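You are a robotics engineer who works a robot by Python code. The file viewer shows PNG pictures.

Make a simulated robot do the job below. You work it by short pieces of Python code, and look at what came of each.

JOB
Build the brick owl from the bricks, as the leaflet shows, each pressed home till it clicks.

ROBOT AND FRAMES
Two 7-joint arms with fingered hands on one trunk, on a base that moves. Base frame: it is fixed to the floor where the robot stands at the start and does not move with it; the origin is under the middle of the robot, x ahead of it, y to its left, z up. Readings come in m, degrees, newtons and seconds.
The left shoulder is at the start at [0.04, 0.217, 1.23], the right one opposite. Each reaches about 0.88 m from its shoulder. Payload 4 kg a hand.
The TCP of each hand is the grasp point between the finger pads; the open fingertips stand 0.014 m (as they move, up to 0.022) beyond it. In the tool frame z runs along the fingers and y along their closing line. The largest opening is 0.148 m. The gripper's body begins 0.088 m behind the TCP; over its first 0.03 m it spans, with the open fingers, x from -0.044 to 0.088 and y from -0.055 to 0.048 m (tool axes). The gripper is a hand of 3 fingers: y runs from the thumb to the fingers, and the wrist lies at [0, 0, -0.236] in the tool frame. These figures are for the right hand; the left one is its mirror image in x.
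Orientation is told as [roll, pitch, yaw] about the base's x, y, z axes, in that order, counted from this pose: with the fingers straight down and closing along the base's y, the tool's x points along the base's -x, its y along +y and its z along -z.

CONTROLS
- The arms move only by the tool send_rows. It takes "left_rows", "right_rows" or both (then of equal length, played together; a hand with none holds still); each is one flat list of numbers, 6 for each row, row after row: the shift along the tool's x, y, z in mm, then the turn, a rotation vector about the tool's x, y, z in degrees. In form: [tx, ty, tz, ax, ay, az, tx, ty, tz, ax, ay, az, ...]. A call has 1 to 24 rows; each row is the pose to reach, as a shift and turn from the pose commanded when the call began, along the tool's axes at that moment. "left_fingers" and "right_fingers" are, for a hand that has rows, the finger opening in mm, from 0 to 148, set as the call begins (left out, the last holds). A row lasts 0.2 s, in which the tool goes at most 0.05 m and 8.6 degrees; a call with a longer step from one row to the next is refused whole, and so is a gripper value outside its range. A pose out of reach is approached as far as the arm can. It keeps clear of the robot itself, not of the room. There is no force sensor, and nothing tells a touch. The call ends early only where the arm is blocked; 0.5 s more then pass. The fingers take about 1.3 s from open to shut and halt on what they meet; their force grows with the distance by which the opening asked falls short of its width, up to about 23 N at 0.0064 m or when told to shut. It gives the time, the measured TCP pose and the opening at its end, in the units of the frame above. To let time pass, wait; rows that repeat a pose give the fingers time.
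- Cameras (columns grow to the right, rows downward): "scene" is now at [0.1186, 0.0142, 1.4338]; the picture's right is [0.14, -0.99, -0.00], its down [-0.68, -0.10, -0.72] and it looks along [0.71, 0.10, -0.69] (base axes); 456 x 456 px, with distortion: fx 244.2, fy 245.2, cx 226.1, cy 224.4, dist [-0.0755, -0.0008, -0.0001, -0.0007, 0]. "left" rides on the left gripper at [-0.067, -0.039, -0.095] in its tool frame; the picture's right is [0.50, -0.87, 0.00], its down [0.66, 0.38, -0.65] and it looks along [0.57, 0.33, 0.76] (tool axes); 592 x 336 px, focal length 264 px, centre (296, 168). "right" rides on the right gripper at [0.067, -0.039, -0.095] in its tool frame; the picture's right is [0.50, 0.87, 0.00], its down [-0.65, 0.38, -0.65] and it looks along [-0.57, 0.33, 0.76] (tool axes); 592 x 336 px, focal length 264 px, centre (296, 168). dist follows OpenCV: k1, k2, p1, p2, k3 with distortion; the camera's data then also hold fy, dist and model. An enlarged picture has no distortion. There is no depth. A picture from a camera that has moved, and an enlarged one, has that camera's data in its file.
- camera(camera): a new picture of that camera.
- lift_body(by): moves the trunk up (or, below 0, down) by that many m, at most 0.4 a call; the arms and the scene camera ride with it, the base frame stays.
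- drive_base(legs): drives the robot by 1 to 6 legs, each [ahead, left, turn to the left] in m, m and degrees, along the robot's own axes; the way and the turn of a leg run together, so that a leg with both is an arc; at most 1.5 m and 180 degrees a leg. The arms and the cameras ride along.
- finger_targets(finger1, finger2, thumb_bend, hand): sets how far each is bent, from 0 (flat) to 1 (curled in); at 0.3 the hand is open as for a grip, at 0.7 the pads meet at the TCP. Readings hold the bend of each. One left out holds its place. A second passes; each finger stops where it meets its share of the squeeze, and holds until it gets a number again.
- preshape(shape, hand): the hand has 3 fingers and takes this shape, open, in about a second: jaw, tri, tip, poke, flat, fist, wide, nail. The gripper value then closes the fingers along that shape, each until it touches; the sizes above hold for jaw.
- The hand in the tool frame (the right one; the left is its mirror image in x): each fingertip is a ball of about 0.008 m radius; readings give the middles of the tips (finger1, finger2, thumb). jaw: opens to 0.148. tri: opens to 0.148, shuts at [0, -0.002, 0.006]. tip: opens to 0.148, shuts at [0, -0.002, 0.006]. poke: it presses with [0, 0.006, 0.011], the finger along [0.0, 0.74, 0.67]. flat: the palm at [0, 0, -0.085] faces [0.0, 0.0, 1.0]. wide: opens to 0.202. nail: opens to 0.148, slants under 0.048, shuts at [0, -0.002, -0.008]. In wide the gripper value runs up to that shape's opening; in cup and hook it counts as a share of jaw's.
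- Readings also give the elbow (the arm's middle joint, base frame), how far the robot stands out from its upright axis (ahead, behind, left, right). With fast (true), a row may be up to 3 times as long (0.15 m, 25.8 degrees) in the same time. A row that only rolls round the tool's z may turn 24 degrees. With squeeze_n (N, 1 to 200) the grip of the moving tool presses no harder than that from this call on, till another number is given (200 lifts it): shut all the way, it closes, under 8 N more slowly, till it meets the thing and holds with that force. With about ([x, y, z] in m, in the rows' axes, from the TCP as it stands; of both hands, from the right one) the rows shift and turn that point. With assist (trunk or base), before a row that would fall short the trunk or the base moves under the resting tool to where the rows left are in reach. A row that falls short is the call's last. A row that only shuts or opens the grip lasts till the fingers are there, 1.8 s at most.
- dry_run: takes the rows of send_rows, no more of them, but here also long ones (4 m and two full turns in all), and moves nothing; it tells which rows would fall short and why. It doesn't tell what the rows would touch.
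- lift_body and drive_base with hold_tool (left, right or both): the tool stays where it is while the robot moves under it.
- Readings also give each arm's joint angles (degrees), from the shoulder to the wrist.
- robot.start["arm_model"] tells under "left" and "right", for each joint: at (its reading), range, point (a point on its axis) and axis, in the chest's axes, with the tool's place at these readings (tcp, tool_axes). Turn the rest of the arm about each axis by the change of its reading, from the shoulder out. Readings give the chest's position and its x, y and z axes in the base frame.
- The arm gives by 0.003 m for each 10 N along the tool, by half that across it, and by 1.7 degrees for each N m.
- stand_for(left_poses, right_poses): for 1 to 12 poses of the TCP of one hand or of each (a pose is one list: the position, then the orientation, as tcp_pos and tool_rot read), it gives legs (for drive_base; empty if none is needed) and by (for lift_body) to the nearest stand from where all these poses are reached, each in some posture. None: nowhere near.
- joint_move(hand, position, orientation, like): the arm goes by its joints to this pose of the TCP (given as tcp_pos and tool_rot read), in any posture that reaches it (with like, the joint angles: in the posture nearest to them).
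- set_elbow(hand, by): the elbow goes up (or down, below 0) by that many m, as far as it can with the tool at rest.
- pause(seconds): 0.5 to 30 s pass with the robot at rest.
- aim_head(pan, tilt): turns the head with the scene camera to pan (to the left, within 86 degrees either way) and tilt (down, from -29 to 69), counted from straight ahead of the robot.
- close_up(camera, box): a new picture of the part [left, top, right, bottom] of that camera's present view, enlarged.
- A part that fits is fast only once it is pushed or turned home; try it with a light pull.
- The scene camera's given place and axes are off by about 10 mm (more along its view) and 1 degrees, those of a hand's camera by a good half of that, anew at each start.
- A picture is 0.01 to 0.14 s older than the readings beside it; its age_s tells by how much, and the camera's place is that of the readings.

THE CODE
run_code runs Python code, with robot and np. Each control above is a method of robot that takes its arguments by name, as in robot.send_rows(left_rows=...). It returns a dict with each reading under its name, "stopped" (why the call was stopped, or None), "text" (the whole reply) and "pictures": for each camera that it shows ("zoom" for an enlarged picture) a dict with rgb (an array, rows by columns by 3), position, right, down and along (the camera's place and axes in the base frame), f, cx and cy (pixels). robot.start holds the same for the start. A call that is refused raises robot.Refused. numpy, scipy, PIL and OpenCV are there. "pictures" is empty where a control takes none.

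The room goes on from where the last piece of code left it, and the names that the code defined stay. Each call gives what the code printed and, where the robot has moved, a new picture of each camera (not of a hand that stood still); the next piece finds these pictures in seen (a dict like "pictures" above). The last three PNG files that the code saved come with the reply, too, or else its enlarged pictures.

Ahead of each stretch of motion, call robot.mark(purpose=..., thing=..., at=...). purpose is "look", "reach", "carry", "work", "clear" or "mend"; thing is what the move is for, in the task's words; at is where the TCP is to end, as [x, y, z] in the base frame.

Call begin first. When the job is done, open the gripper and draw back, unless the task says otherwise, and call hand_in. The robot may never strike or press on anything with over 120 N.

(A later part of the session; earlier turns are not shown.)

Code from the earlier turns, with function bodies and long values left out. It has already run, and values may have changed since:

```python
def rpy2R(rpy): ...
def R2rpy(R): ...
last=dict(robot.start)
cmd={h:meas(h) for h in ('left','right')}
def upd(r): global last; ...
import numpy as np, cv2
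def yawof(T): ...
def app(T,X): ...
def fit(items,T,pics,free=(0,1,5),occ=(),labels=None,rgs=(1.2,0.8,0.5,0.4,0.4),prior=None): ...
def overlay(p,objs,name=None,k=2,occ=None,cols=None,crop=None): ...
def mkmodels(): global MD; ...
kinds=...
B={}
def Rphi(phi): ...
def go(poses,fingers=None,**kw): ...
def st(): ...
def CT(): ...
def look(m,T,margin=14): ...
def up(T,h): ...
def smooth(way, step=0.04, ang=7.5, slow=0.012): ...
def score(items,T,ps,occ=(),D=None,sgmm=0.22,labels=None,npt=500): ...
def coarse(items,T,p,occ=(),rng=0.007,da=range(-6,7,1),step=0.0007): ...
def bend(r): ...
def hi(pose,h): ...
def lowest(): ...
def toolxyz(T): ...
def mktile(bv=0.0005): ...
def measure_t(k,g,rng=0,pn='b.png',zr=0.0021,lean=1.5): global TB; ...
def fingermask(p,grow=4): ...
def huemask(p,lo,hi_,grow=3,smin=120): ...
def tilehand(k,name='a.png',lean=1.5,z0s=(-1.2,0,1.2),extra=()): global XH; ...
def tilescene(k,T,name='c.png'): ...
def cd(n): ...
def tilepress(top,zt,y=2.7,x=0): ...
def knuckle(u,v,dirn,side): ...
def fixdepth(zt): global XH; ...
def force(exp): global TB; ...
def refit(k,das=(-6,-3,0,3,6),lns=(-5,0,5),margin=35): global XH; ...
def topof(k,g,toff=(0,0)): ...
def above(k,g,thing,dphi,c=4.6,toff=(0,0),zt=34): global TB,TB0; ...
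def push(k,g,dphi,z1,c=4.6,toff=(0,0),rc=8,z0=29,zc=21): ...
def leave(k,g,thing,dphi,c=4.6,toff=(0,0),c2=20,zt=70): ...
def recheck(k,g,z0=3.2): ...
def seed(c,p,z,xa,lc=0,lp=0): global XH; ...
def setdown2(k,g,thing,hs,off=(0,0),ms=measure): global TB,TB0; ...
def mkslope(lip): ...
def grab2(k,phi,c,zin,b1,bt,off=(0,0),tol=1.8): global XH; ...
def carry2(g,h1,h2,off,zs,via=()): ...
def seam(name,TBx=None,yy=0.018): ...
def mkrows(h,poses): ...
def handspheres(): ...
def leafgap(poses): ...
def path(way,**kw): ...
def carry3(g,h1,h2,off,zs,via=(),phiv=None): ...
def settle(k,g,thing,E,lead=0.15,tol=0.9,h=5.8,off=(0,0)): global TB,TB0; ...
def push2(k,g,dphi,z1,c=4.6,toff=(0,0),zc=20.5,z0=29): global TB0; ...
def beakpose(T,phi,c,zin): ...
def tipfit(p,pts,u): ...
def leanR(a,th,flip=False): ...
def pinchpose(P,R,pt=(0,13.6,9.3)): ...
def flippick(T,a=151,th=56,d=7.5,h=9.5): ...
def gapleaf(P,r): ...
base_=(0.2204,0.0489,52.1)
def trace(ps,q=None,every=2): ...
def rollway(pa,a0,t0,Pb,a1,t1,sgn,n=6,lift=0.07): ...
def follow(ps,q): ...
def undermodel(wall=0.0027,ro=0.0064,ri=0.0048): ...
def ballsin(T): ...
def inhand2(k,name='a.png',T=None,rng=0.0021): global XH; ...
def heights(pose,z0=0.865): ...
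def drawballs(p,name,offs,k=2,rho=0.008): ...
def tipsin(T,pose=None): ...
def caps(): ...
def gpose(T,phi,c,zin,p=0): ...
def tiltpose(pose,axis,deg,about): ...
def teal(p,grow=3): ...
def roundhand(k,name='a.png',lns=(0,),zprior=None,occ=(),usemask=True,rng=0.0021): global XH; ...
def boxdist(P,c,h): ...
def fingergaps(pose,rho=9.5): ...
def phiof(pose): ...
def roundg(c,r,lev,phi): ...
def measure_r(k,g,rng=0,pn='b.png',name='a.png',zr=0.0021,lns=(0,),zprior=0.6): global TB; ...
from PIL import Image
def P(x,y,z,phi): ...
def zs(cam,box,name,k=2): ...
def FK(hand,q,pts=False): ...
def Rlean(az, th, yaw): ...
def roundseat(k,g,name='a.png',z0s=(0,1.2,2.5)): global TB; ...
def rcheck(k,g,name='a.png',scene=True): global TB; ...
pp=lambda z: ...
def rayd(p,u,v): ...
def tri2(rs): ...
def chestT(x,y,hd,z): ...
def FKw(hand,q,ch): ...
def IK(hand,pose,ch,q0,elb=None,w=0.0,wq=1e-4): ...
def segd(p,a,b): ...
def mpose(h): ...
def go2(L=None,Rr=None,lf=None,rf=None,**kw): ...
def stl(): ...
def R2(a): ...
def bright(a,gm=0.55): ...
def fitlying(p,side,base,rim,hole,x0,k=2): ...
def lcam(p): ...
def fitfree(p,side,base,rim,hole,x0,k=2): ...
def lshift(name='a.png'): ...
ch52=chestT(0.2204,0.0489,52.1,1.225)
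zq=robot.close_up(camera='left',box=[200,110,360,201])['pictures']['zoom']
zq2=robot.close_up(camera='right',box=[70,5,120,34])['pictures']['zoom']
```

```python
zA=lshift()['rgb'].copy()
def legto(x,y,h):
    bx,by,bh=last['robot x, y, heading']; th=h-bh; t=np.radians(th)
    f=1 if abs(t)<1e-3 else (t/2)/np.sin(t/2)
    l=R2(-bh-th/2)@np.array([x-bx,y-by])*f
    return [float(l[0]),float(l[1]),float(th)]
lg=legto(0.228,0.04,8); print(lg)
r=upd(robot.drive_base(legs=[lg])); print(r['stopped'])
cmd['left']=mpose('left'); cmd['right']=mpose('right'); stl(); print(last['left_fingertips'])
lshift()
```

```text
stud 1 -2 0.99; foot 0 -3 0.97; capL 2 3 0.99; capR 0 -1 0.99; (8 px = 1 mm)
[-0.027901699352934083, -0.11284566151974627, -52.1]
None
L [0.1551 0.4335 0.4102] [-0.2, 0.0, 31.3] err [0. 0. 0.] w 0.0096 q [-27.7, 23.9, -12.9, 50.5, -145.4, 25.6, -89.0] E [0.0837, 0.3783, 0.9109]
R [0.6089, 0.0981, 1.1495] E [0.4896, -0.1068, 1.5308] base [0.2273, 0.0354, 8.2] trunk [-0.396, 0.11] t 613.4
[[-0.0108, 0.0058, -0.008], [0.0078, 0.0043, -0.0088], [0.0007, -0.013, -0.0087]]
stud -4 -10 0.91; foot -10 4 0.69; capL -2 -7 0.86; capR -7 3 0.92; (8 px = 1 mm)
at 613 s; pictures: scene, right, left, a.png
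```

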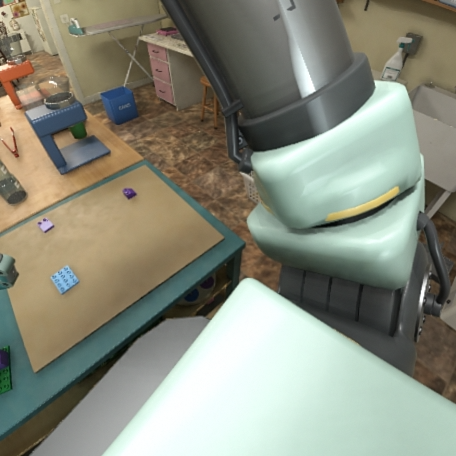

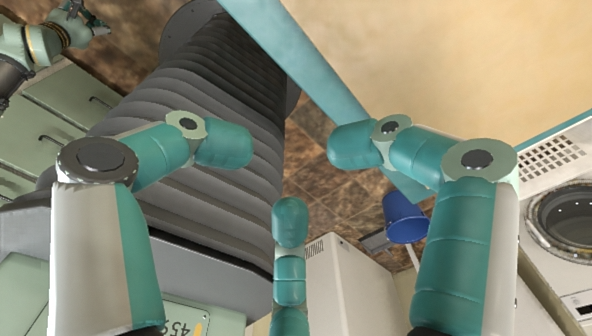

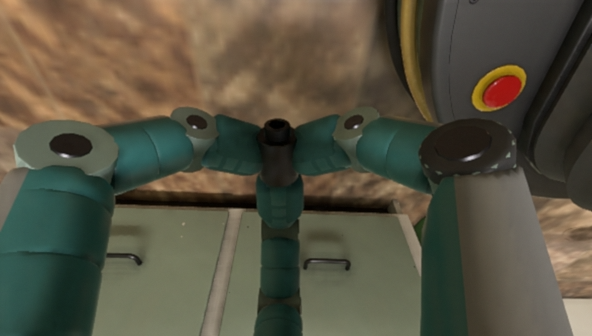

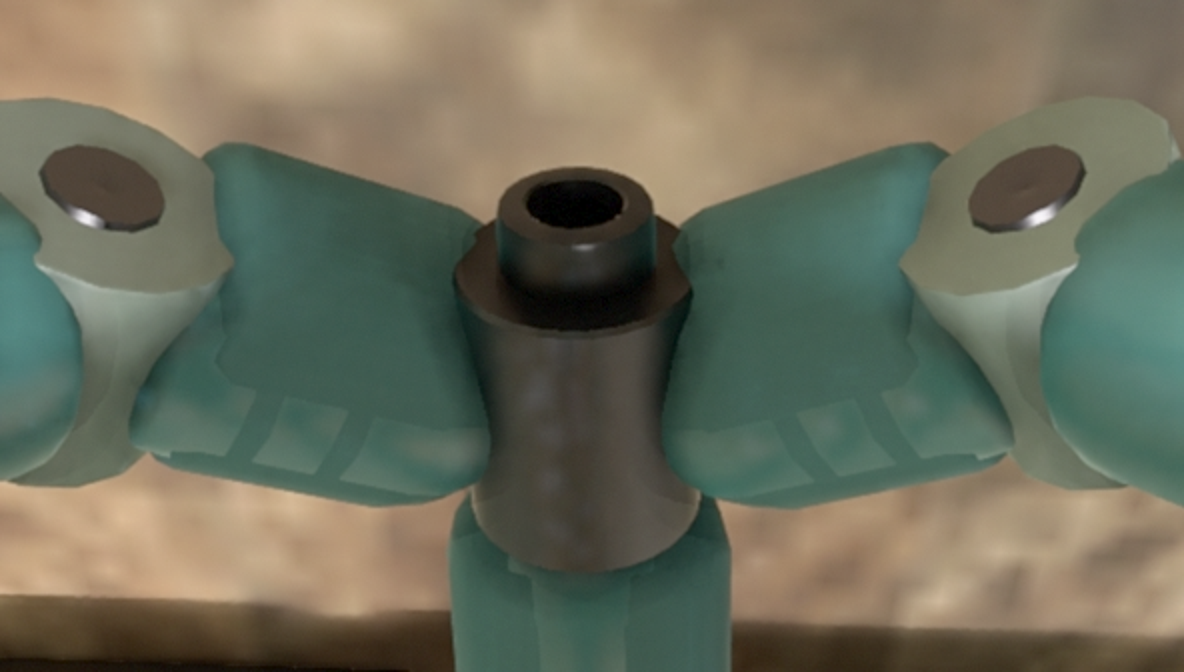

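```python
zA=lshift()['rgb'].copy()
Y=lambda x,y,z,yw:(np.array([x,y,z]),rpy2R([0,0,yw]))
wl=[cmd['left'],Y(0.30,0.49,0.53,35),Y(0.39,0.46,0.80,50),Y(0.47,0.36,0.97,78),Y(0.62,0.12,0.97,118),Y(0.735,-0.025,0.915,146),Y(0.738,-0.028,0.885,146)]
pl_=smooth(wl,step=0.047,ang=8,slow=0.02)
pr=smooth([cmd['right'],(np.array([0.66,-0.12,1.15]),Rphi(28)),(np.array([0.66,-0.36,1.12]),Rphi(12))],step=0.04)
print(len(pl_),len(pr))
pr=pr+[pr[-1]]*(len(pl_)-len(pr))
print(robot.dry_run(left_rows=mkrows('left',pl_[:24]),right_rows=mkrows('right',pr[:24]))['text'])
sub=pl_[1::2]+[pl_[-1]]; subr=pr[1::2]+[pr[-1]]
print(robot.dry_run(left_rows=mkrows('left',sub),right_rows=mkrows('right',subr))['text'])
for p_ in pl_[::3]: print(p_[0].round(3),round(R2rpy(p_[1])[2]))
```

```text
stud -4 -10 0.9; foot -10 4 0.69; capL -2 -7 0.86; capR -7 3 0.92; (8 px = 1 mm)
28 15
left hand would fall short: row 14, 15, 16, 17, 18 (row 14: joint 4 at its end (1 is at the shoulder); short by 0.017 m and 2.0 degrees; the last pose is in reach with the trunk moved by 0.1 m; with assist the robot looks for a place from which the rows are in reach)
left fingertips at the last pose, as now bent (base frame): [[0.649, 0.073, 0.958], [0.662, 0.058, 0.959], [0.671, 0.075, 0.959]]
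right fingertips at the last pose, as now bent (base frame): [[0.68, -0.383, 1.127], [0.634, -0.367, 1.127], [0.67, -0.335, 1.127]]
left hand would fall short: row 7, 8, 9 (row 7: joint 4 at its end (1 is at the shoulder); short by 0.017 m and 2.0 degrees; another posture of the arm reaches the last pose; with assist the robot looks for a place from which the rows are in reach)
left fingertips at the last pose, as now bent (base frame): [[0.726, -0.029, 0.893], [0.742, -0.038, 0.893], [0.746, -0.019, 0.894]]
right fingertips at the last pose, as now bent (base frame): [[0.68, -0.383, 1.127], [0.634, -0.367, 1.127], [0.67, -0.335, 1.127]]
[0.174 0.441 0.426] 32
[0.269 0.478 0.505] 34
[0.329 0.48  0.617] 40
[0.371 0.466 0.743] 47
[0.417 0.426 0.858] 60
[0.468 0.362 0.963] 77
[0.538 0.251 0.97 ] 96
[0.609 0.138 0.97 ] 115
[0.687 0.036 0.938] 134
[ 0.738 -0.028  0.885] 146
at 613 s; pictures: scene, a.png
```

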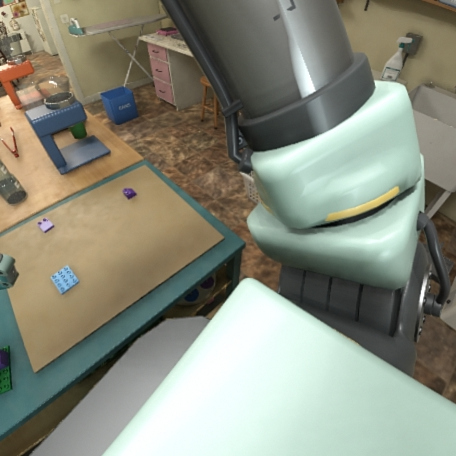

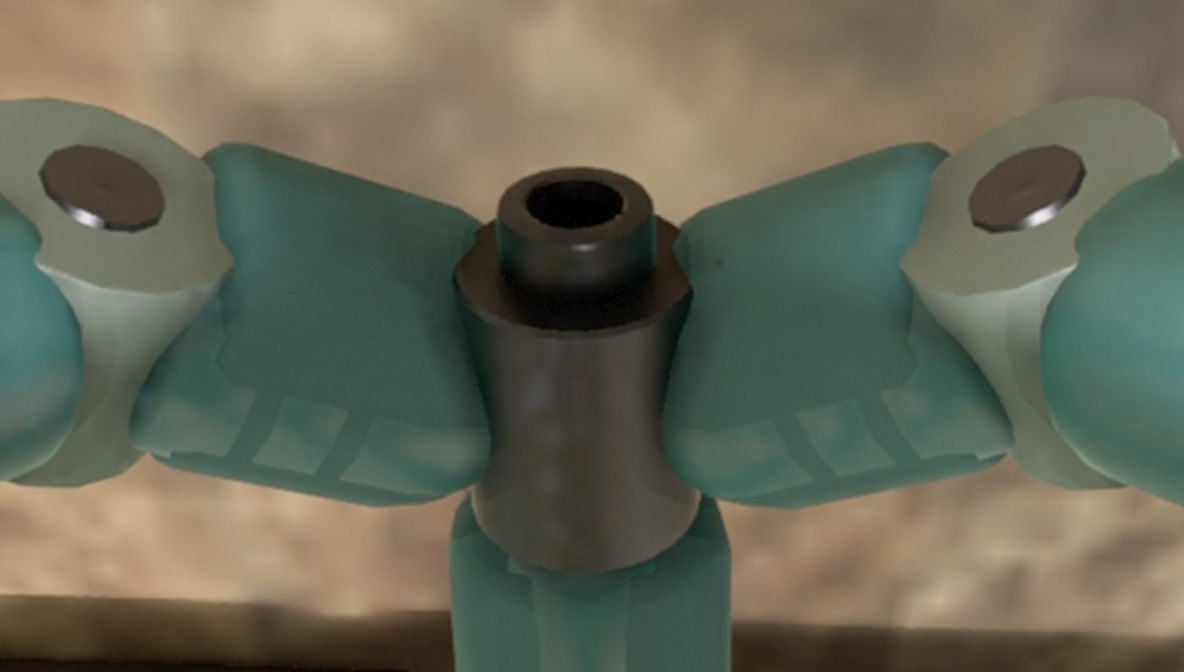

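```python
wl=[cmd['left'],Y(0.28,0.56,0.56,38),Y(0.38,0.61,0.82,52),Y(0.48,0.55,0.99,72),Y(0.60,0.32,1.01,100),Y(0.69,0.08,0.965,132),Y(0.735,-0.022,0.91,146),Y(0.738,-0.028,0.885,146)]
pl_=smooth(wl,step=0.048,ang=8,slow=0.022)
pr=smooth([cmd['right'],(np.array([0.66,-0.12,1.15]),Rphi(28)),(np.array([0.66,-0.36,1.12]),Rphi(12))],step=0.04)
print(len(pl_),len(pr))
pr=pr+[pr[-1]]*(len(pl_)-len(pr))
print(robot.dry_run(left_rows=mkrows('left',pl_[:24]),right_rows=mkrows('right',pr[:24]))['text'])
sub=pl_[1::2]+[pl_[-1],Y(0.738,-0.028,0.863,146)]; subr=pr[1::2]+[pr[-1]]*2
print(robot.dry_run(left_rows=mkrows('left',sub),right_rows=mkrows('right',subr))['text'])
for i,p_ in enumerate(pl_): print(i,p_[0].round(3),round(R2rpy(p_[1])[2]),end=' | ')
```

```text
31 15
left hand would fall short: row 24 (row 24: joint 1, 2 at its end (1 is at the shoulder); short by 0.032 m and 4.0 degrees; another posture of the arm reaches the last pose; with assist the robot looks for a place from which the rows are in reach)
left fingertips at the last pose, as now bent (base frame): [[0.628, 0.226, 0.999], [0.637, 0.209, 1.0], [0.65, 0.224, 1.0]]
right fingertips at the last pose, as now bent (base frame): [[0.68, -0.383, 1.127], [0.634, -0.367, 1.127], [0.67, -0.335, 1.127]]
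left hand would fall short: row 12, 13, 14, 15, 16, 17 (row 12: joint 1, 2 at its end (1 is at the shoulder); short by 0.032 m and 4.0 degrees; another posture of the arm reaches the last pose; with assist the robot looks for a place from which the rows are in reach)
left fingertips at the last pose, as now bent (base frame): [[0.726, -0.029, 0.871], [0.742, -0.038, 0.871], [0.746, -0.019, 0.872]]
right fingertips at the last pose, as now bent (base frame): [[0.68, -0.383, 1.127], [0.634, -0.367, 1.127], [0.67, -0.335, 1.127]]
0 [0.17  0.449 0.429] 32 | 1 [0.194 0.473 0.457] 33 | 2 [0.219 0.498 0.486] 35 | 3 [0.243 0.523 0.516] 36 | 4 [0.268 0.548 0.546] 37 | 5 [0.289 0.564 0.583] 39 | 6 [0.305 0.573 0.625] 42 | 7 [0.321 0.581 0.667] 44 | 8 [0.338 0.589 0.71 ] 46 | 9 [0.354 0.597 0.752] 48 | 10 [0.37  0.605 0.794] 51 | 11 [0.389 0.605 0.835] 54 | 12 [0.411 0.591 0.873] 58 | 13 [0.434 0.578 0.911] 63 | 14 [0.456 0.564 0.949] 67 | 15 [0.479 0.548 0.985] 72 | 16 [0.501 0.51  0.994] 77 | 17 [0.522 0.469 0.997] 82 | 18 [0.543 0.428 1.001] 87 | 19 [0.565 0.388 1.004] 92 | 20 [0.586 0.347 1.008] 97 | 21 [0.605 0.305 1.007] 102 | 22 [0.621 0.263 0.999] 108 | 23 [0.637 0.221 0.991] 113 | 24 [0.653 0.178 0.983] 119 | 25 [0.669 0.136 0.975] 125 | 26 [0.685 0.093 0.967] 130 | 27 [0.702 0.054 0.951] 136 | 28 [0.718 0.016 0.931] 141 | 29 [ 0.733 -0.018  0.909] 146 | 30 [ 0.738 -0.028  0.885] 146 |
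at 613 s; pictures: scene
```

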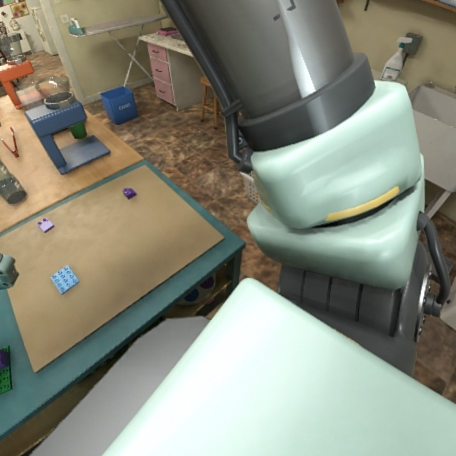

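```python
ch1=(np.array(last['chest position']),np.array(last['chest axes']).T)
qL=np.array(last['left_joint angles'])
def tryway(wl,lab):
    pl_=smooth(wl,step=0.048,ang=8,slow=0.022)
    sub=pl_[1::2]+[pl_[-1],Y(0.738,-0.028,0.863,146)]
    t=robot.dry_run(left_rows=mkrows('left',sub[:24]))['text'].split('\n')[0]
    print(lab,len(pl_),t[:230]); return pl_
tail=[Y(0.62,0.32,1.01,100),Y(0.70,0.08,0.965,132),Y(0.735,-0.022,0.91,146),Y(0.738,-0.028,0.885,146)]
for q1 in ([85,60,-90,85,-125,85,-50],[95,55,-100,80,-120,80,-40]):
    q1=np.array(q1,float)
    w=[]
    for s in (0.25,0.5,0.75,1.0):
        t,Rt,Pj=FKw('left',qL+(q1-qL)*s,ch1); w.append((t,Rt)); print(t.round(2),Rt[:,2].round(2),round(R2rpy(Rt)[2]))
    tryway([cmd['left']]+w+tail,'fk')
tryway([cmd['left'],Y(0.18,0.64,0.58,35),Y(0.28,0.76,0.85,45),Y(0.44,0.68,1.02,65)]+tail,'wide')
tryway([cmd['left'],Y(0.14,0.62,0.62,35),Y(0.20,0.68,0.90,45),Y(0.42,0.62,1.03,65)]+tail,'wide2');
```

```text
[0.48 0.44 0.48] [ 0.23 -0.11 -0.97] 31
[0.68 0.46 0.63] [ 0.32 -0.13 -0.94] 30
[0.75 0.5  0.81] [ 0.32 -0.05 -0.95] 35
[0.73 0.55 0.96] [ 0.27  0.06 -0.96] 47
fk 38 left hand would fall short: row 16, 17, 18, 19, 20, 21 (row 16: the arm would meet the other arm; short by 0.022 m and 3.0 degrees; another posture of the arm reaches the last pose; with assist the robot looks for a place from whi
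[0.5  0.42 0.48] [ 0.25 -0.13 -0.96] 32
[0.71 0.43 0.64] [ 0.35 -0.15 -0.92] 33
[0.79 0.48 0.83] [ 0.37 -0.05 -0.93] 39
[0.77 0.54 1.  ] [ 0.34  0.09 -0.94] 55
fk 38 left hand would fall short: row 16, 17, 18, 19, 20, 21 (row 16: the arm would meet the other arm; short by 0.017 m and 2.0 degrees; another posture of the arm reaches the last pose; with assist the robot looks for a place from whi
wide 37 left hand would fall short: row 15, 16, 17, 18, 19, 20 (row 15: joint 1, 2 at its end (1 is at the shoulder); short by 0.042 m and 5.0 degrees; another posture of the arm reaches the last pose; with assist the robot looks for a pl
wide2 36 left hand would fall short: row 15, 16, 17, 18, 19, 20 (row 15: joint 1, 2 at its end (1 is at the shoulder); short by 0.085 m and 11.0 degrees; another posture of the arm reaches the last pose; with assist the robot looks for a p
at 613 s; pictures: scene
```

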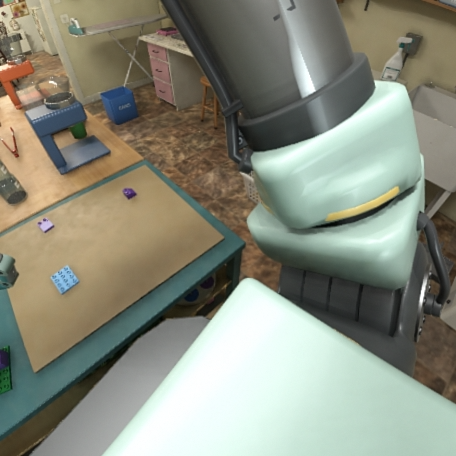

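```python
def tryboth(wl,lab):
    pl_=smooth(wl,step=0.048,ang=8,slow=0.022)
    pr=smooth([cmd['right'],(np.array([0.66,-0.12,1.15]),Rphi(28)),(np.array([0.66,-0.36,1.12]),Rphi(12))],step=0.04)
    pr=pr+[pr[-1]]*(len(pl_)-len(pr))
    t1=robot.dry_run(left_rows=mkrows('left',pl_[:24]),right_rows=mkrows('right',pr[:24]))['text'].split('\n')[0]
    sub=pl_[1::2]+[pl_[-1],Y(0.738,-0.028,0.863,146)]; subr=pr[1::2]+[pr[-1]]*2
    t=robot.dry_run(left_rows=mkrows('left',sub),right_rows=mkrows('right',subr))['text'].split('\n')[0]
    print(lab,len(pl_),t1[:200],'||',t[:200]); return pl_,pr
tail=[Y(0.65,0.15,0.98,130),Y(0.733,-0.018,0.915,146),Y(0.738,-0.028,0.885,146)]
A_=tryboth([cmd['left'],Y(0.31,0.47,0.51,50),Y(0.41,0.48,0.72,85),Y(0.445,0.49,0.90,100),Y(0.53,0.43,0.985,110)]+tail,'A')
B_=tryboth([cmd['left'],Y(0.31,0.47,0.51,50),Y(0.41,0.50,0.72,85),Y(0.445,0.52,0.90,100),Y(0.54,0.45,0.985,110)]+tail,'B')
```

```text
A 29 every row is in reach || every row is in reach
B 29 every row is in reach || every row is in reach
at 613 s; pictures: scene
```

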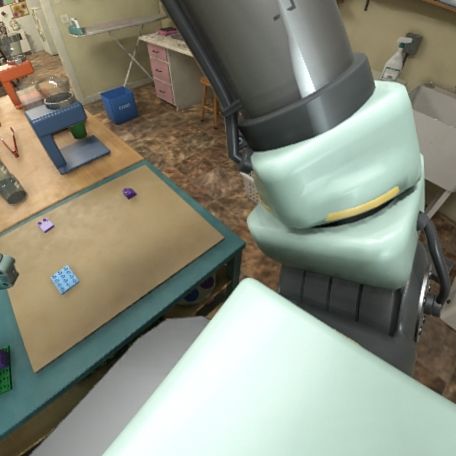

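```python
pl_,pr=A_
robot.mark(purpose='mend',thing='dropped black round brick, back to the mat',at=[0.738,-0.028,0.865])
r=go2(pl_[:24],pr[:24]); stl()
if not r['stopped'] and 'short' not in r['text']:
    go2(pl_[24:]+[pl_[-1]]); stl()
print(last['left_fingertips'])
lshift()
```

```text
L [0.6623 0.127  0.9709] [0.2, 0.1, 131.7] err [ 2.  -2.2 -1. ] w 0.0095 q [77.6, 17.5, -76.8, 105.6, -144.6, 127.5, 74.0] E [0.5695, 0.3898, 1.1572]
R [0.6619, -0.3624, 1.1185] E [0.423, -0.5047, 1.2989] base [0.2274, 0.0354, 8.2] trunk [-0.396, 0.11] t 619.8
L [ 0.74   -0.0291  0.8844] [-0.2, -0.2, 145.8] err [ 2.  -1.1 -0.6] w 0.0095 q [74.9, -11.3, -85.9, 60.9, -141.1, 108.0, 84.9] E [0.5882, 0.2074, 1.137]
R [0.6619, -0.3625, 1.1186] E [0.4274, -0.506, 1.3015] base [0.2274, 0.0354, 8.2] trunk [-0.396, 0.11] t 621.7
[[-0.0108, 0.0058, -0.008], [0.0083, 0.0067, -0.0098], [-0.0001, -0.0132, -0.0084]]
stud 6 -9 0.45; foot -4 -10 0.39; capL 1 -1 0.93; capR 2 -1 0.68; (8 px = 1 mm)
at 622 s; pictures: scene, right, left, a.png
```

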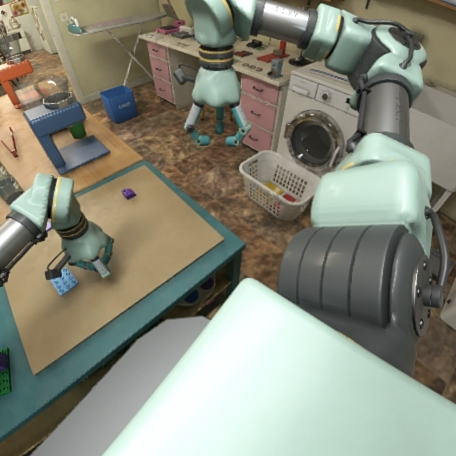

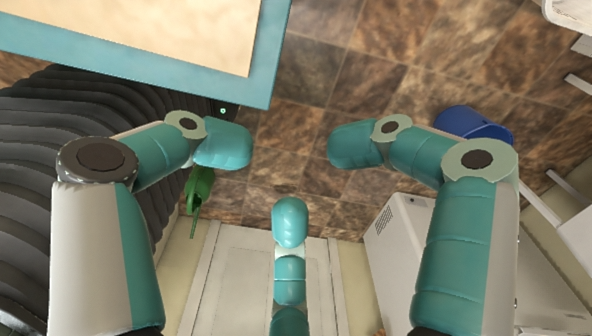

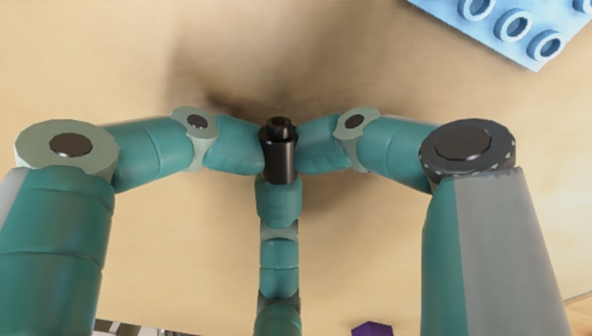

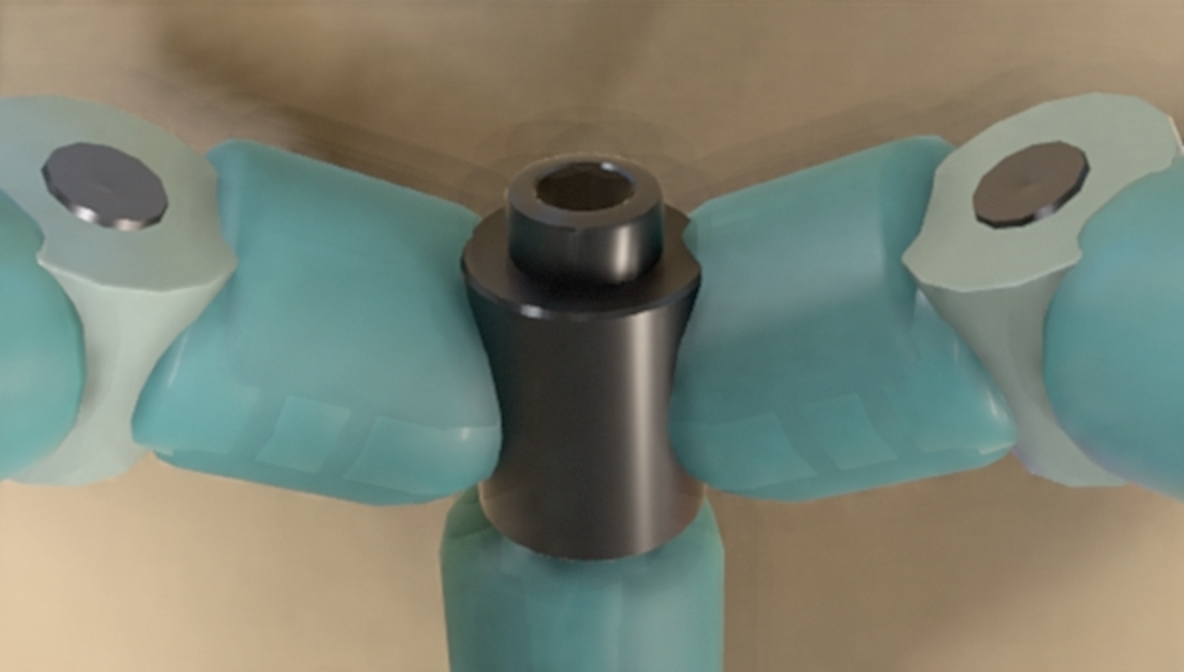

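```python
zb=lcam(robot.close_up(camera='left',box=[400,0,592,109])['pictures']['zoom'])
zb['caps']=[]
m=MD[kinds['b34']]
best=None
for dz in (0,2,4,6):
    T0=up(B['b34'],dz)
    try:
        T1=coarse([(m,np.eye(4))],T0,zb,rng=0.008,da=(-2,0,2))
        T1,info=fit(m,T1,[zb],free=(0,1,2,5))
        s=score([(m,np.eye(4))],T1,[zb])[0]
        print(dz,(T1[:3,3]*1e3).round(1),round(yawof(T1),1),info['n'],info['med'],round(s,3))
        if best is None or s>best[0]: best=(s,T1)
    except Exception as e: print(dz,repr(e))
if best: overlay(zb,[(m,best[1])],'a.png',k=2)
```

```text
0 [781.6  62.5 870.7] 2.8 278 0.053 0.225
2 [781.6  62.5 870.7] 2.8 278 0.053 0.225
4 [781.6  62.5 870.7] 2.8 278 0.053 0.225
6 [781.6  62.5 870.7] 2.8 278 0.053 0.225
at 622 s; pictures: a.png
```

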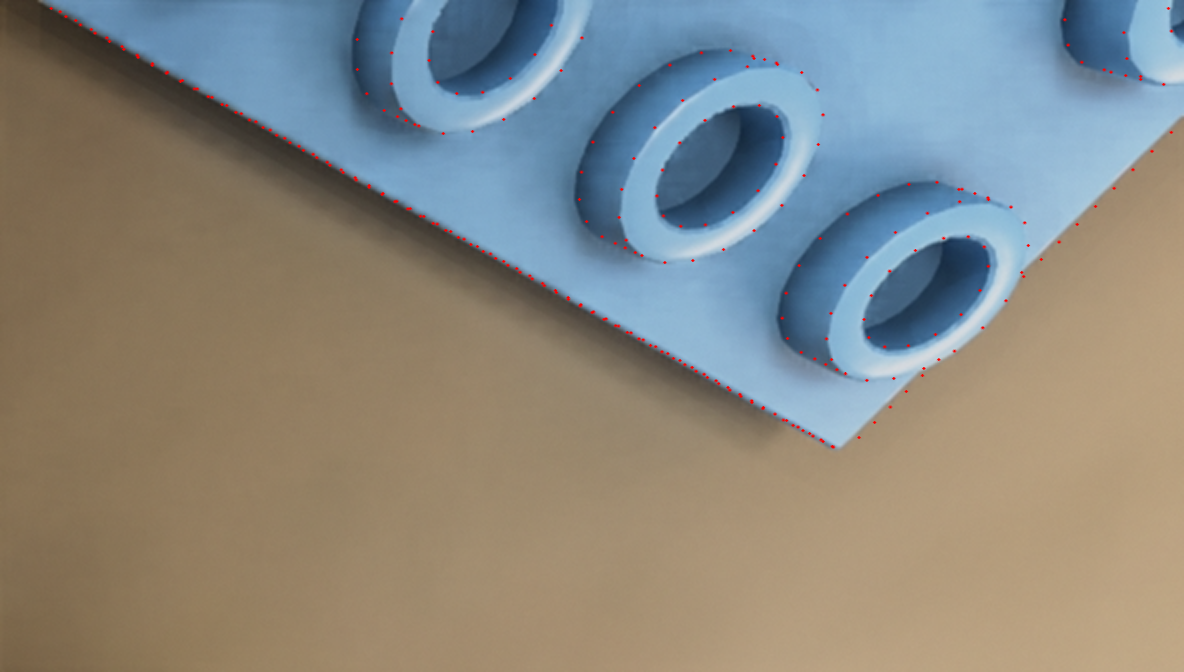

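```python
go2([Y(0.738,-0.028,z,146) for z in (0.879,0.874,0.8712,0.8712)]); stl()
go2([cmd['left']]*2,lf=27,squeeze_n=8); stl(); print(last['left_fingertips'])
zr_=robot.close_up(camera='left',box=[180,90,380,204])['pictures']['zoom']
Image.fromarray(bright(zr_['rgb'],0.7)).resize((1184,672),Image.BICUBIC).save('a.png')
```

```text
L [ 0.7387 -0.0307  0.8707] [-0.2, -0.2, 145.8] err [ 0.7 -2.7 -0.5] w 0.0089 q [73.5, -11.4, -86.3, 60.1, -141.5, 106.6, 85.2] E [0.5842, 0.2046, 1.1292]
R [0.662, -0.3626, 1.1186] E [0.4274, -0.506, 1.3015] base [0.2274, 0.0354, 8.2] trunk [-0.396, 0.11] t 623.4
L [ 0.7388 -0.0302  0.8712] [-0.2, -0.2, 145.8] err [ 0.8 -2.2  0. ] w 0.0261 q [73.6, -11.3, -86.3, 60.2, -141.5, 106.7, 85.2] E [0.5842, 0.2046, 1.1292]
R [0.662, -0.3626, 1.1186] E [0.4274, -0.506, 1.3015] base [0.2274, 0.0354, 8.2] trunk [-0.396, 0.11] t 624.7
[[-0.0184, 0.0111, -0.0078], [0.0181, 0.0099, -0.0072], [0.0005, -0.022, -0.008]]
at 625 s; pictures: scene, left, a.png
```

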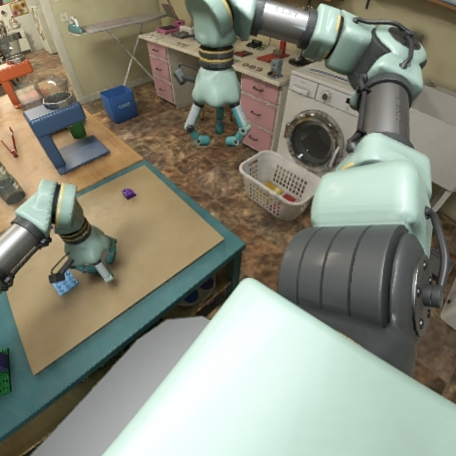

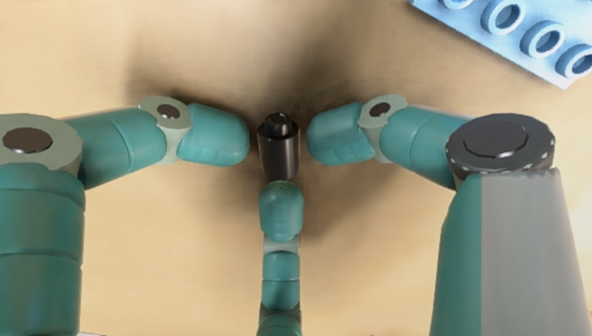

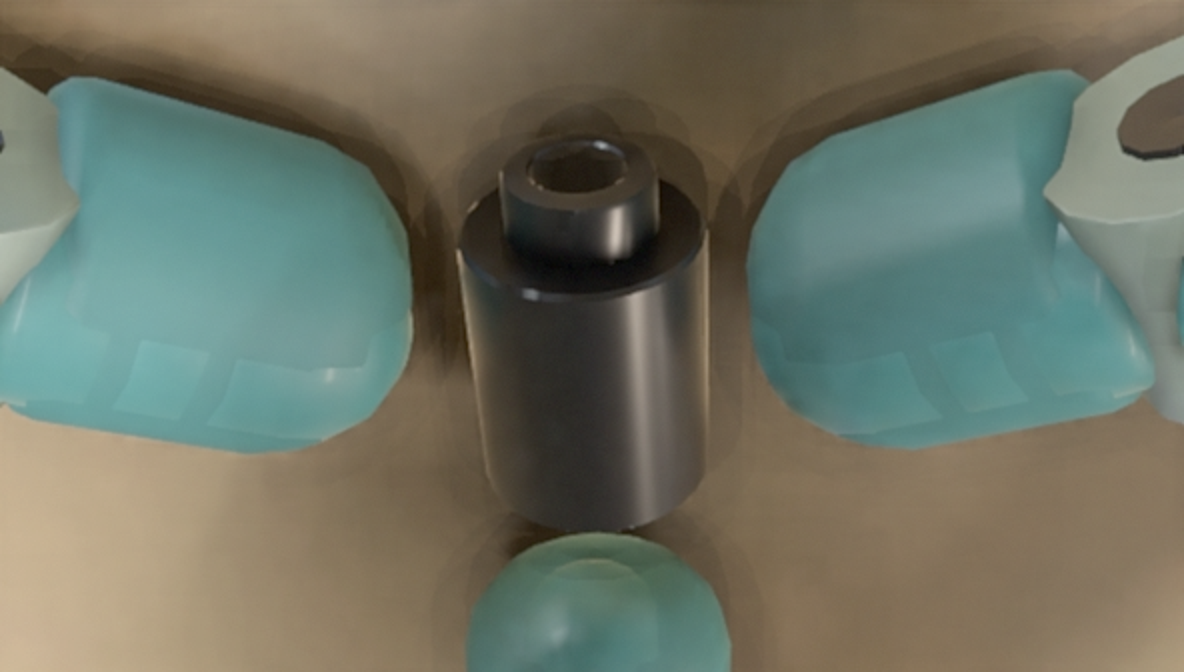

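```python
x,f_=fitlying(lcam(zr_),[(459,255),(472,360),(485,468),(709,238),(708,350),(706,462)],[(497,497),(540,521),(590,530),(650,519),(690,490)],[(475,272),(520,295),(580,301),(650,288),(695,260)],(578,168),[737,-27,878,118])
print(x,f_.round(2)); LY=x.copy()
robot.mark(purpose='clear',thing='dropped black round brick, on the mat',at=[0.52,0.51,1.09])
wl=[cmd['left'],Y(0.738,-0.028,0.90,146),Y(0.70,0.06,1.0,125),Y(0.60,0.33,1.09,60),Y(0.522,0.512,1.093,20)]
pl_=smooth(wl,step=0.048,ang=8,slow=0.01); print(len(pl_))
t=robot.dry_run(left_rows=mkrows('left',pl_))['text'].split('\n')[0]; print(t)
if 'every' in t:
    go2(pl_); stl()
```

```text
[738.2755 -23.6838 877.6385 116.0253] [ 0.11  0.06  0.03  0.13  0.11  0.02 -0.01 -0.16 -0.16 -0.13 -0.12  0.08
  0.13  0.1   0.07  0.06 -0.04  0.04 -0.03]
20
every row is in reach
L [0.5228 0.5103 1.0933] [0.1, 0.3, 20.2] err [ 0.8 -1.7  0.3] w 0.0261 q [122.1, 79.1, -105.6, 116.9, -122.5, 127.1, -84.7] E [0.2712, 0.6208, 1.2699]
R [0.6612, -0.3597, 1.1199] E [0.4259, -0.5072, 1.2961] base [0.2274, 0.0354, 8.2] trunk [-0.396, 0.11] t 630.0
at 630 s; pictures: scene, left
```

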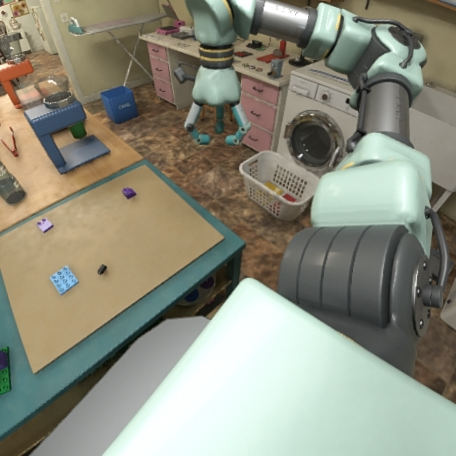

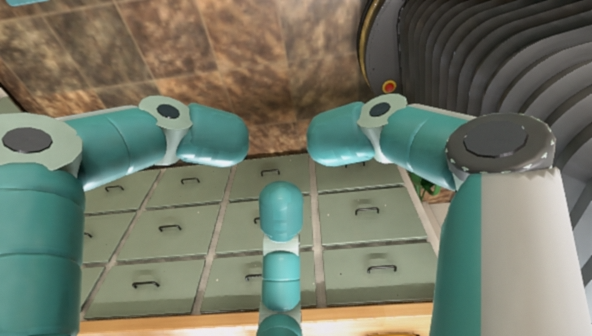

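```python
robot.mark(purpose='mend',thing='black round brick, to stand it upright',at=[0.74,-0.03,0.875])
lg=legto(0.2204,0.0489,52.1); print(lg)
r=upd(robot.drive_base(legs=[lg])); print(r['stopped'])
cmd['left']=mpose('left'); cmd['right']=mpose('right'); stl(); st()
print(phiof(cmd['right']))
print(base_ if 'base_' in globals() else None)
cd('heights'); cd('trace'); cd('tipsin'); cd('bend'); cd('fing'); cd('CT'); cd('look'); cd('hz')
```

```text
[0.0007456976676266921, 0.015567500712890908, 43.900000000000006]
None
L [0.1024 0.5981 1.0933] [0.0, 0.4, 64.6] err [0. 0. 0.] w 0.0261 q [122.1, 79.1, -105.6, 116.9, -122.4, 127.1, -84.7] E [-0.1541, 0.4993, 1.2675]
R [0.8088, 0.0716, 1.1195] E [0.7412, -0.1945, 1.2993] base [0.2178, 0.0563, 52.4] trunk [-0.394, 0.111] t 632.3
tcp [ 808.8   71.6 1119.5] err [0. 0. 0.] roterr [0. 0. 0.] rot [0.1, -0.3, -153.9] w 0.0382 bend [0.63, 0.63, 0.52]
 tips r [28.  28.9 28.5] z [-8.2 -7.9 -7.8] q [141.2, 76.5, -125.4, 108.2, -119.2, 125.6, -78.4] t 632.3
56.10043320448883
(0.2204, 0.0489, 52.1)
heights (pose, z0=0.865) : mkT + NULL pose call_function_ex ->T; map0 ->o; (('thPIP', (0, -26, -40), 11.5), ('thDIP', (0, 4.5, -28), 10), ('thMCP', (0, -40, -90), 15), ('palm', (0, 0, -125), 52), ('wrist', (0, 0, -236), 70)) get_iter for_iter unpack_sequence ->('nm', 'c'); ->r; round + NULL app + NULL T np .array c call1 0.001 * call2 2 [] z0 - 1000 * r - 1 call2 o, nm ->None; jump_backward end_for ; np .array (-0.016, 0.016) get_iter a b c swap list0 swap get_iter for_iter ->a; (-0.016, 0.016) get_iter get_iter for_iter ->b; (0.003, -0.02) get_iter get_iter for_iter ->c; HE None 3 slice2 3 tuple2 [] HE None 3 slice2 0 tuple2 [] a * + HE None 3 slice2 1 tuple2 [] b * + HE None 3 slice2 2 tuple2 [] c * + list_append jump_backward end_for ; jump_backward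 end_for ; jump_backward end_for ; swap ->c; ->b; ->a; call1 ->cam; round + NULL app + NULL T, cam call2 None None slice2 2 tuple2 [] .min call0 z0 - 1000 * 1 call2 o 'cam' ->None; T XH @ ->Tb; MD 'p22' [] ->m; app + NULL Tb np .array (-1, 1) get_iter a b c swap list0 swap get_iter for_iter ->a; (-1, 1) get_iter get_iter for_iter ->b; 0 m .h tuple2 get_iter get_iter for_iter ->('c', 'a'); m .a * b, m .b * c list3 list_append jump_backward end_for ; jump_backward end_for ; jump_backward end_for ; swap ->c; ->b; ->a; call1 call2 ->cs; np .sort cs None None slice2 2 tuple2 [] z0 - 1000 * call1 None 2 binary_slice .round 1 call1 .tolist call0 o 'plate' ->None; round + NULL float + NULL np .degrees np .arccos Tb (2, 2) [] unary_negative call1 call1 call1 1 call2 o 'angle' ->None; o return_value swap ; swap ->c; ->b; ->a; reraise swap ; swap ->c; ->b; ->a; reraise 

trace (ps, q=None, every=2) : np .array q pop_jump_if_not_none last 'right_joint angles' [] jump_forward q float call2 ->q; enumerate + NULL ps call1 get_iter for_iter unpack_sequence ->('i', 'pp'); ik + NULL 'right' pp 0 [] pp 1 [] base_ q call5 unpack_sequence ->('q', 'e'); pp 0 [] pp 1 [] list0 (0, 0, -0.236) list_extend @ + ->('W', 'pp'); 0 [] pp 1 [] list0 (0.075, -0.043, -0.1) list_extend @ + ->C; i, every % 0 bool(==) pop_jump_if_true i len + NULL ps call1 1 - bool(==) pop_jump_if_true jump_backward print + NULL i, pp 0 [] .round 3 call1 'W' W .round 3 call1 'gap %.0f %.0f' gapleaf + NULL W 0.07 call2 gapleaf + NULL C 0.03 call2 tuple2 % q .round 0 call1 round + NULL e 4 call2 call7 ; jump_backward end_for ; q return_value 

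tipsin (T, pose=None) : np .linalg .inv T call1 pose pop_jump_if_not_none CT + NULL call0 jump_forward mkT + NULL pose call_function_ex @ ->Ti; app + NULL Ti np .array last 'right_fingertips' [] call1 list0 (0, 0, 0.0043) list_extend + call2 1000 * return_value 

bend (r) : float + NULL 0.3 82 r - 185 / + call1 return_value 

fing (r, f2=None, rt=None) : dict + NULL bend + NULL r call1 bend + NULL rt pop_jump_if_not_none r jump_forward rt call1 'right' ('finger1', 'thumb_bend', 'hand') call_kw ->a; f2 pop_jump_if_none f2, a 'finger2' ->None; upd + NULL robot .finger_targets () map0 a dict_merge call_function_ex call1 return_value 

CT () : mkT + NULL cmd 'right' [] call_function_ex return_value 

look (m, T, margin=14) : hz + NULL zbox + NULL corners + NULL m, T call2 margin call2 call1 return_value 

hz (box) : robot .close_up 'right' box get_iter b swap list0 swap get_iter for_iter ->b; float + NULL b call1 list_append jump_backward end_for ; swap ->b; ('camera', 'box') call_kw 'pictures' [] 'zoom' [] ->p; toolof + NULL p call1 ->rep; withcam + NULL p CT + NULL call0 HE @ call2 ->('p', 'rep'); p 'rep' ->None; caps + NULL call0 p 'caps' ->None; CT + NULL call0 p 'cmd' ->None; p return_value swap ; swap ->b; reraise
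at 632 s; pictures: scene, right, left
```

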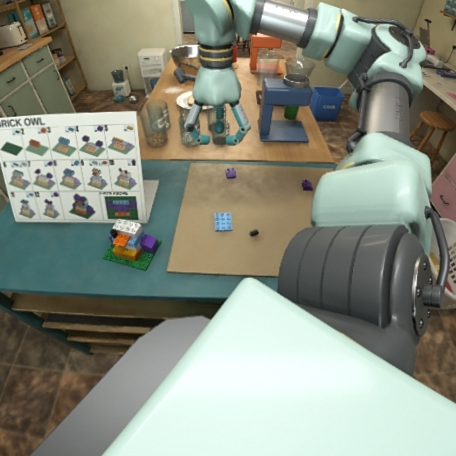

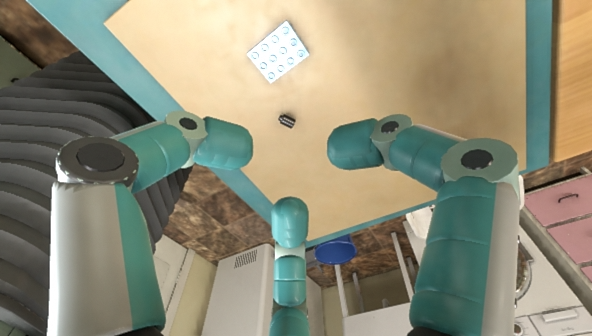

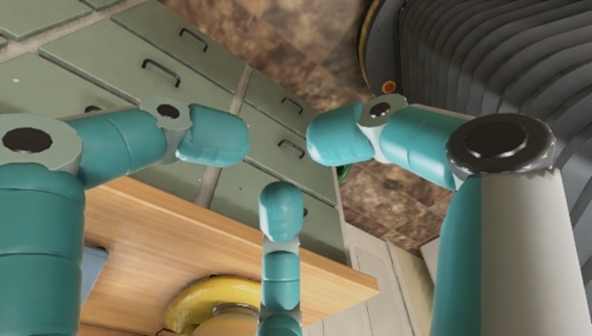

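```python
base_=(0.2178,0.0563,52.4)
k='blk1'
def lyingT(c,az):
    a=np.array([np.cos(np.radians(az)),np.sin(np.radians(az)),0]); xx=np.array([0,0,1.]); T=np.eye(4)
    T[:3,:3]=np.c_[xx,np.cross(a,xx),a]; T[:3,3]=np.array(c)-a*0.0096; return T
def fitround(T,rng=0.006,name='a.png',prior=(4,4,4,8,8,5)):
    m=MD['round']; p=look(m,T,22); p['caps']=[]; p['mask']=teal(p)
    best=None
    for dz in (-2,0,2):
        T1=coarse([(m,np.eye(4))],up(T,dz),p,rng=rng,da=(0,),step=0.0005)
        T1,info=fit(m,T1,[p],free=range(5),rgs=(1.0,0.7,0.5,0.4,0.35),prior=prior)
        s=score([(m,np.eye(4))],T1,[p],sgmm=0.15)[0]
        if best is None or s>best[0]: best=(s,T1,info)
    s,T1,info=best; c=app(T1,np.array([0,0,0.0096]))
    print('centre',(c*1e3).round(1),'axis az %.1f el %.1f'%(np.degrees(np.arctan2(T1[1,2],T1[0,2])),np.degrees(np.arcsin(T1[2,2]))),round(s,3),info['n'],info['med'],info.get('sd'))
    if name: overlay(p,[(m,T1)],name,k=2)
    return T1
B[k]=lyingT([0.7383,-0.0237,0.8718],116)
B[k]=fitround(B[k])
aR=-64
Pk=app(B[k],np.array([0,0,0.0126])); Pk[2]=0.8722
gp=pinchpose(Pk,leanR(aR,-7),pt=(0,9.1,10.3))
rot=[pinchpose(Pk+[0,0,0.009],leanR(aR,th),pt=(0,7,10.3)) for th in np.linspace(-7,66,11)]
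ps,ok=path([hi(gp,110),hi(gp,26)])
print(robot.dry_run(right_rows=mkrows('right',ps+[gp]+rot))['text'].split('\n')[0])
```

```text
centre [735.7 -23.2 871.7] axis az 116.0 el 1.3 0.284 118 0.079 [0.55 0.73 1.48 3.98 8.35]
rows 9 leaflet gap 144
every row is in reach
at 632 s; pictures: scene, a.png
```

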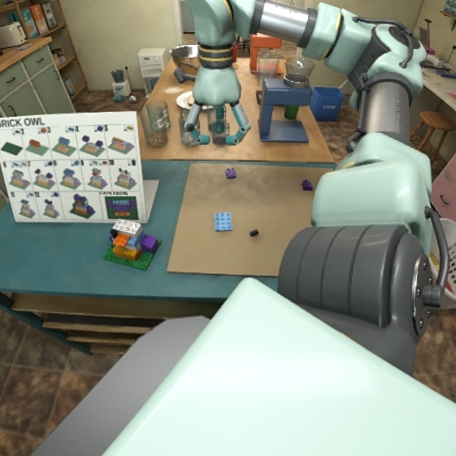

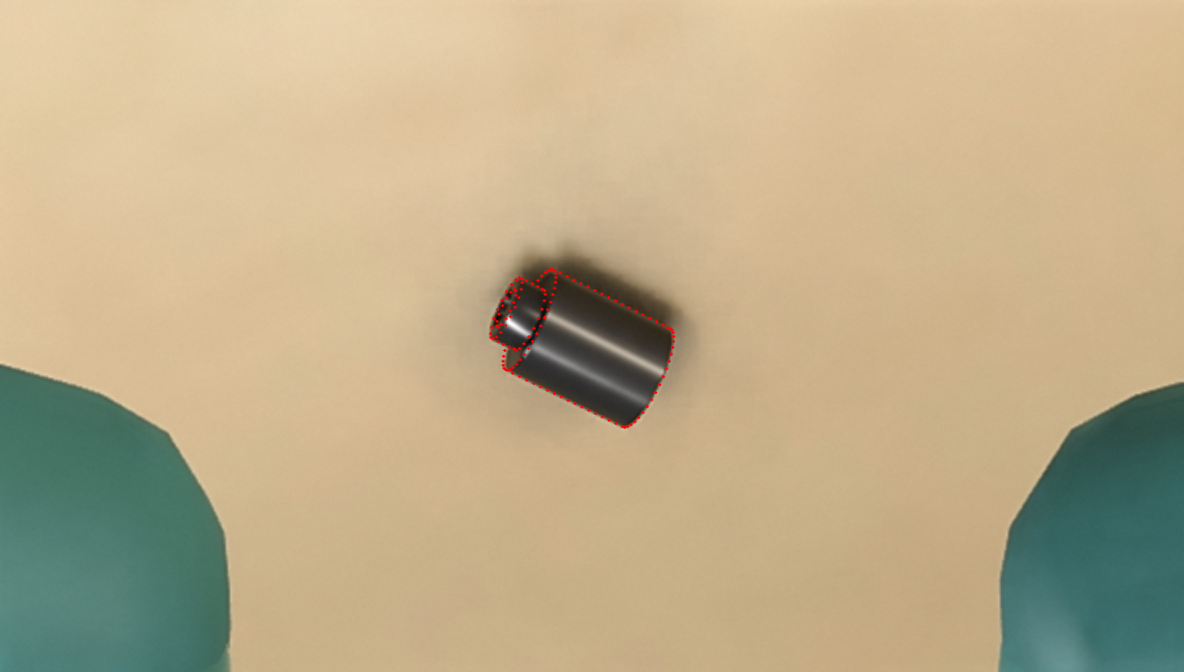

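```python
robot.mark(purpose='mend',thing='black round brick, to stand it upright',at=[float(v) for v in gp[0]])
upd(robot.finger_targets(finger1=bend(27),finger2=bend(27),thumb_bend=0.0,hand='right'))
go(ps+[ps[-1]]); st(); print(last['right_fingertips'])
B[k]=fitround(B[k],rng=0.005)
print(tipsin(B[k]).round(1))
```

```text
tcp [729.5 -12.9 906.5] err [-0.4 -1.6 -0.8] roterr [ 0.18 -0.14  0.  ] rot [6.9, 0.2, -154.0] w 0.1141 bend [0.6, 0.59, 0.01]
 tips r [ 28.5  27.4 110.4] z [  5.3   5.4 -14.1] q [118.3, 92.5, -137.2, 133.4, -137.7, 100.6, -51.4] t 636.7
[[0.0243, 0.0149, 0.0053], [-0.0238, 0.0135, 0.0054], [0.0001, -0.1104, -0.0141]]
centre [734.7 -24.1 871.8] axis az 116.2 el -1.3 0.204 123 0.077 [0.19 0.41 0.56 4.1  7.92]
[[ 28.7  24.4   6.5]
 [ 26.5 -23.6   8.1]
 [ 34.5   0.3 133.2]]
at 637 s; pictures: scene, right, a.png
```

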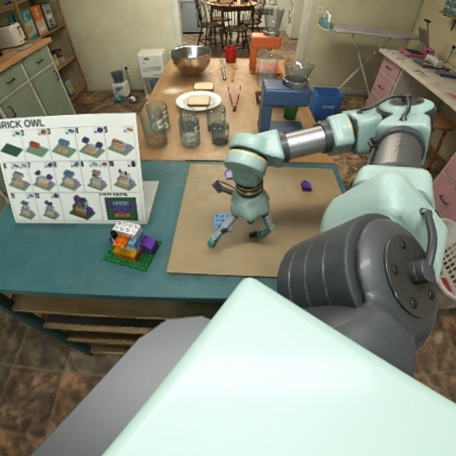

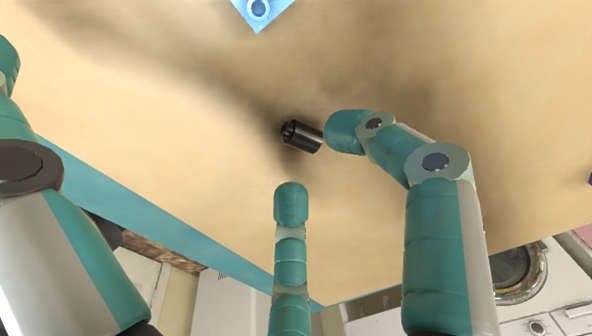

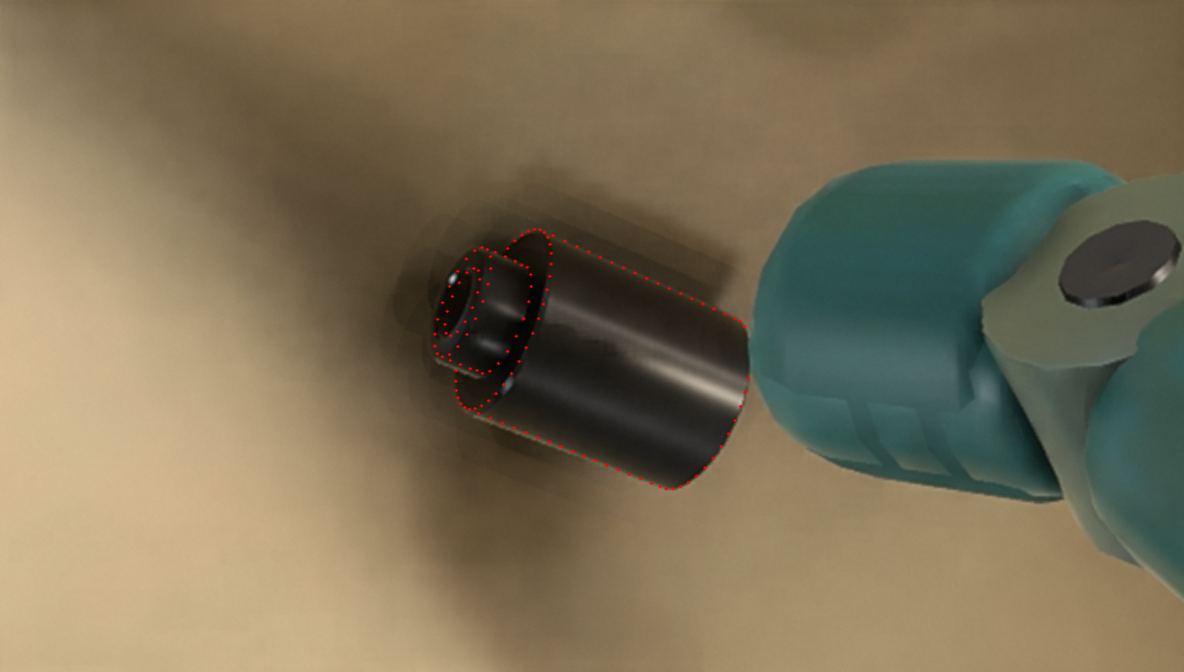

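```python
Pk=app(B[k],np.array([0,0,0.0120])); Pk[2]=0.8722
gp=pinchpose(Pk,leanR(aR,-7),pt=(0,9.1,10.3))
go([hi(gp,16),hi(gp,7),hi(gp,1.5),gp,gp]); st(); print(last['right_fingertips'])
B[k]=fitround(B[k],rng=0.003,prior=(4,4,4,2,2,5))
def tipsrel(T):
    c=app(T,np.array([0,0,0.0])); a=T[:3,2]; W=app(CT(),np.array(last['right_fingertips'])+[0,0,0.0043])
    for w in W:
        d=w-c; al=d@a; pr=d-al*a; print('  along %.1f radial %.1f dz %.1f z %.1f'%(al*1e3,np.linalg.norm(pr)*1e3,pr[2]*1e3,w[2]*1e3))
tipsrel(B[k])
```

```text
tcp [729.8 -12.  884. ] err [0.7 0.7 2.7] roterr [ 0.09 -0.18 -0.  ] rot [7.0, 0.2, -154.0] w 0.1146 bend [0.59, 0.59, 0.01]
 tips r [ 27.4  28.4 110.4] z [  7.2   7.2 -14.1] q [114.8, 90.4, -139.8, 132.0, -138.1, 93.6, -46.6] t 638.3
[[0.0238, 0.0136, 0.0072], [-0.0246, 0.0141, 0.0072], [0.0001, -0.1104, -0.0141]]
centre [735.  -24.9 869.7] axis az 116.2 el -0.9 0.204 130 0.066 [0.16 0.37 0.41 1.16 2.15]
  along 8.2 radial 24.0 dz 1.8 z 871.6
  along 7.8 radial 24.6 dz 1.9 z 871.6
  along 133.8 radial 9.8 dz 9.7 z 877.6
at 638 s; pictures: scene, right, a.png
```

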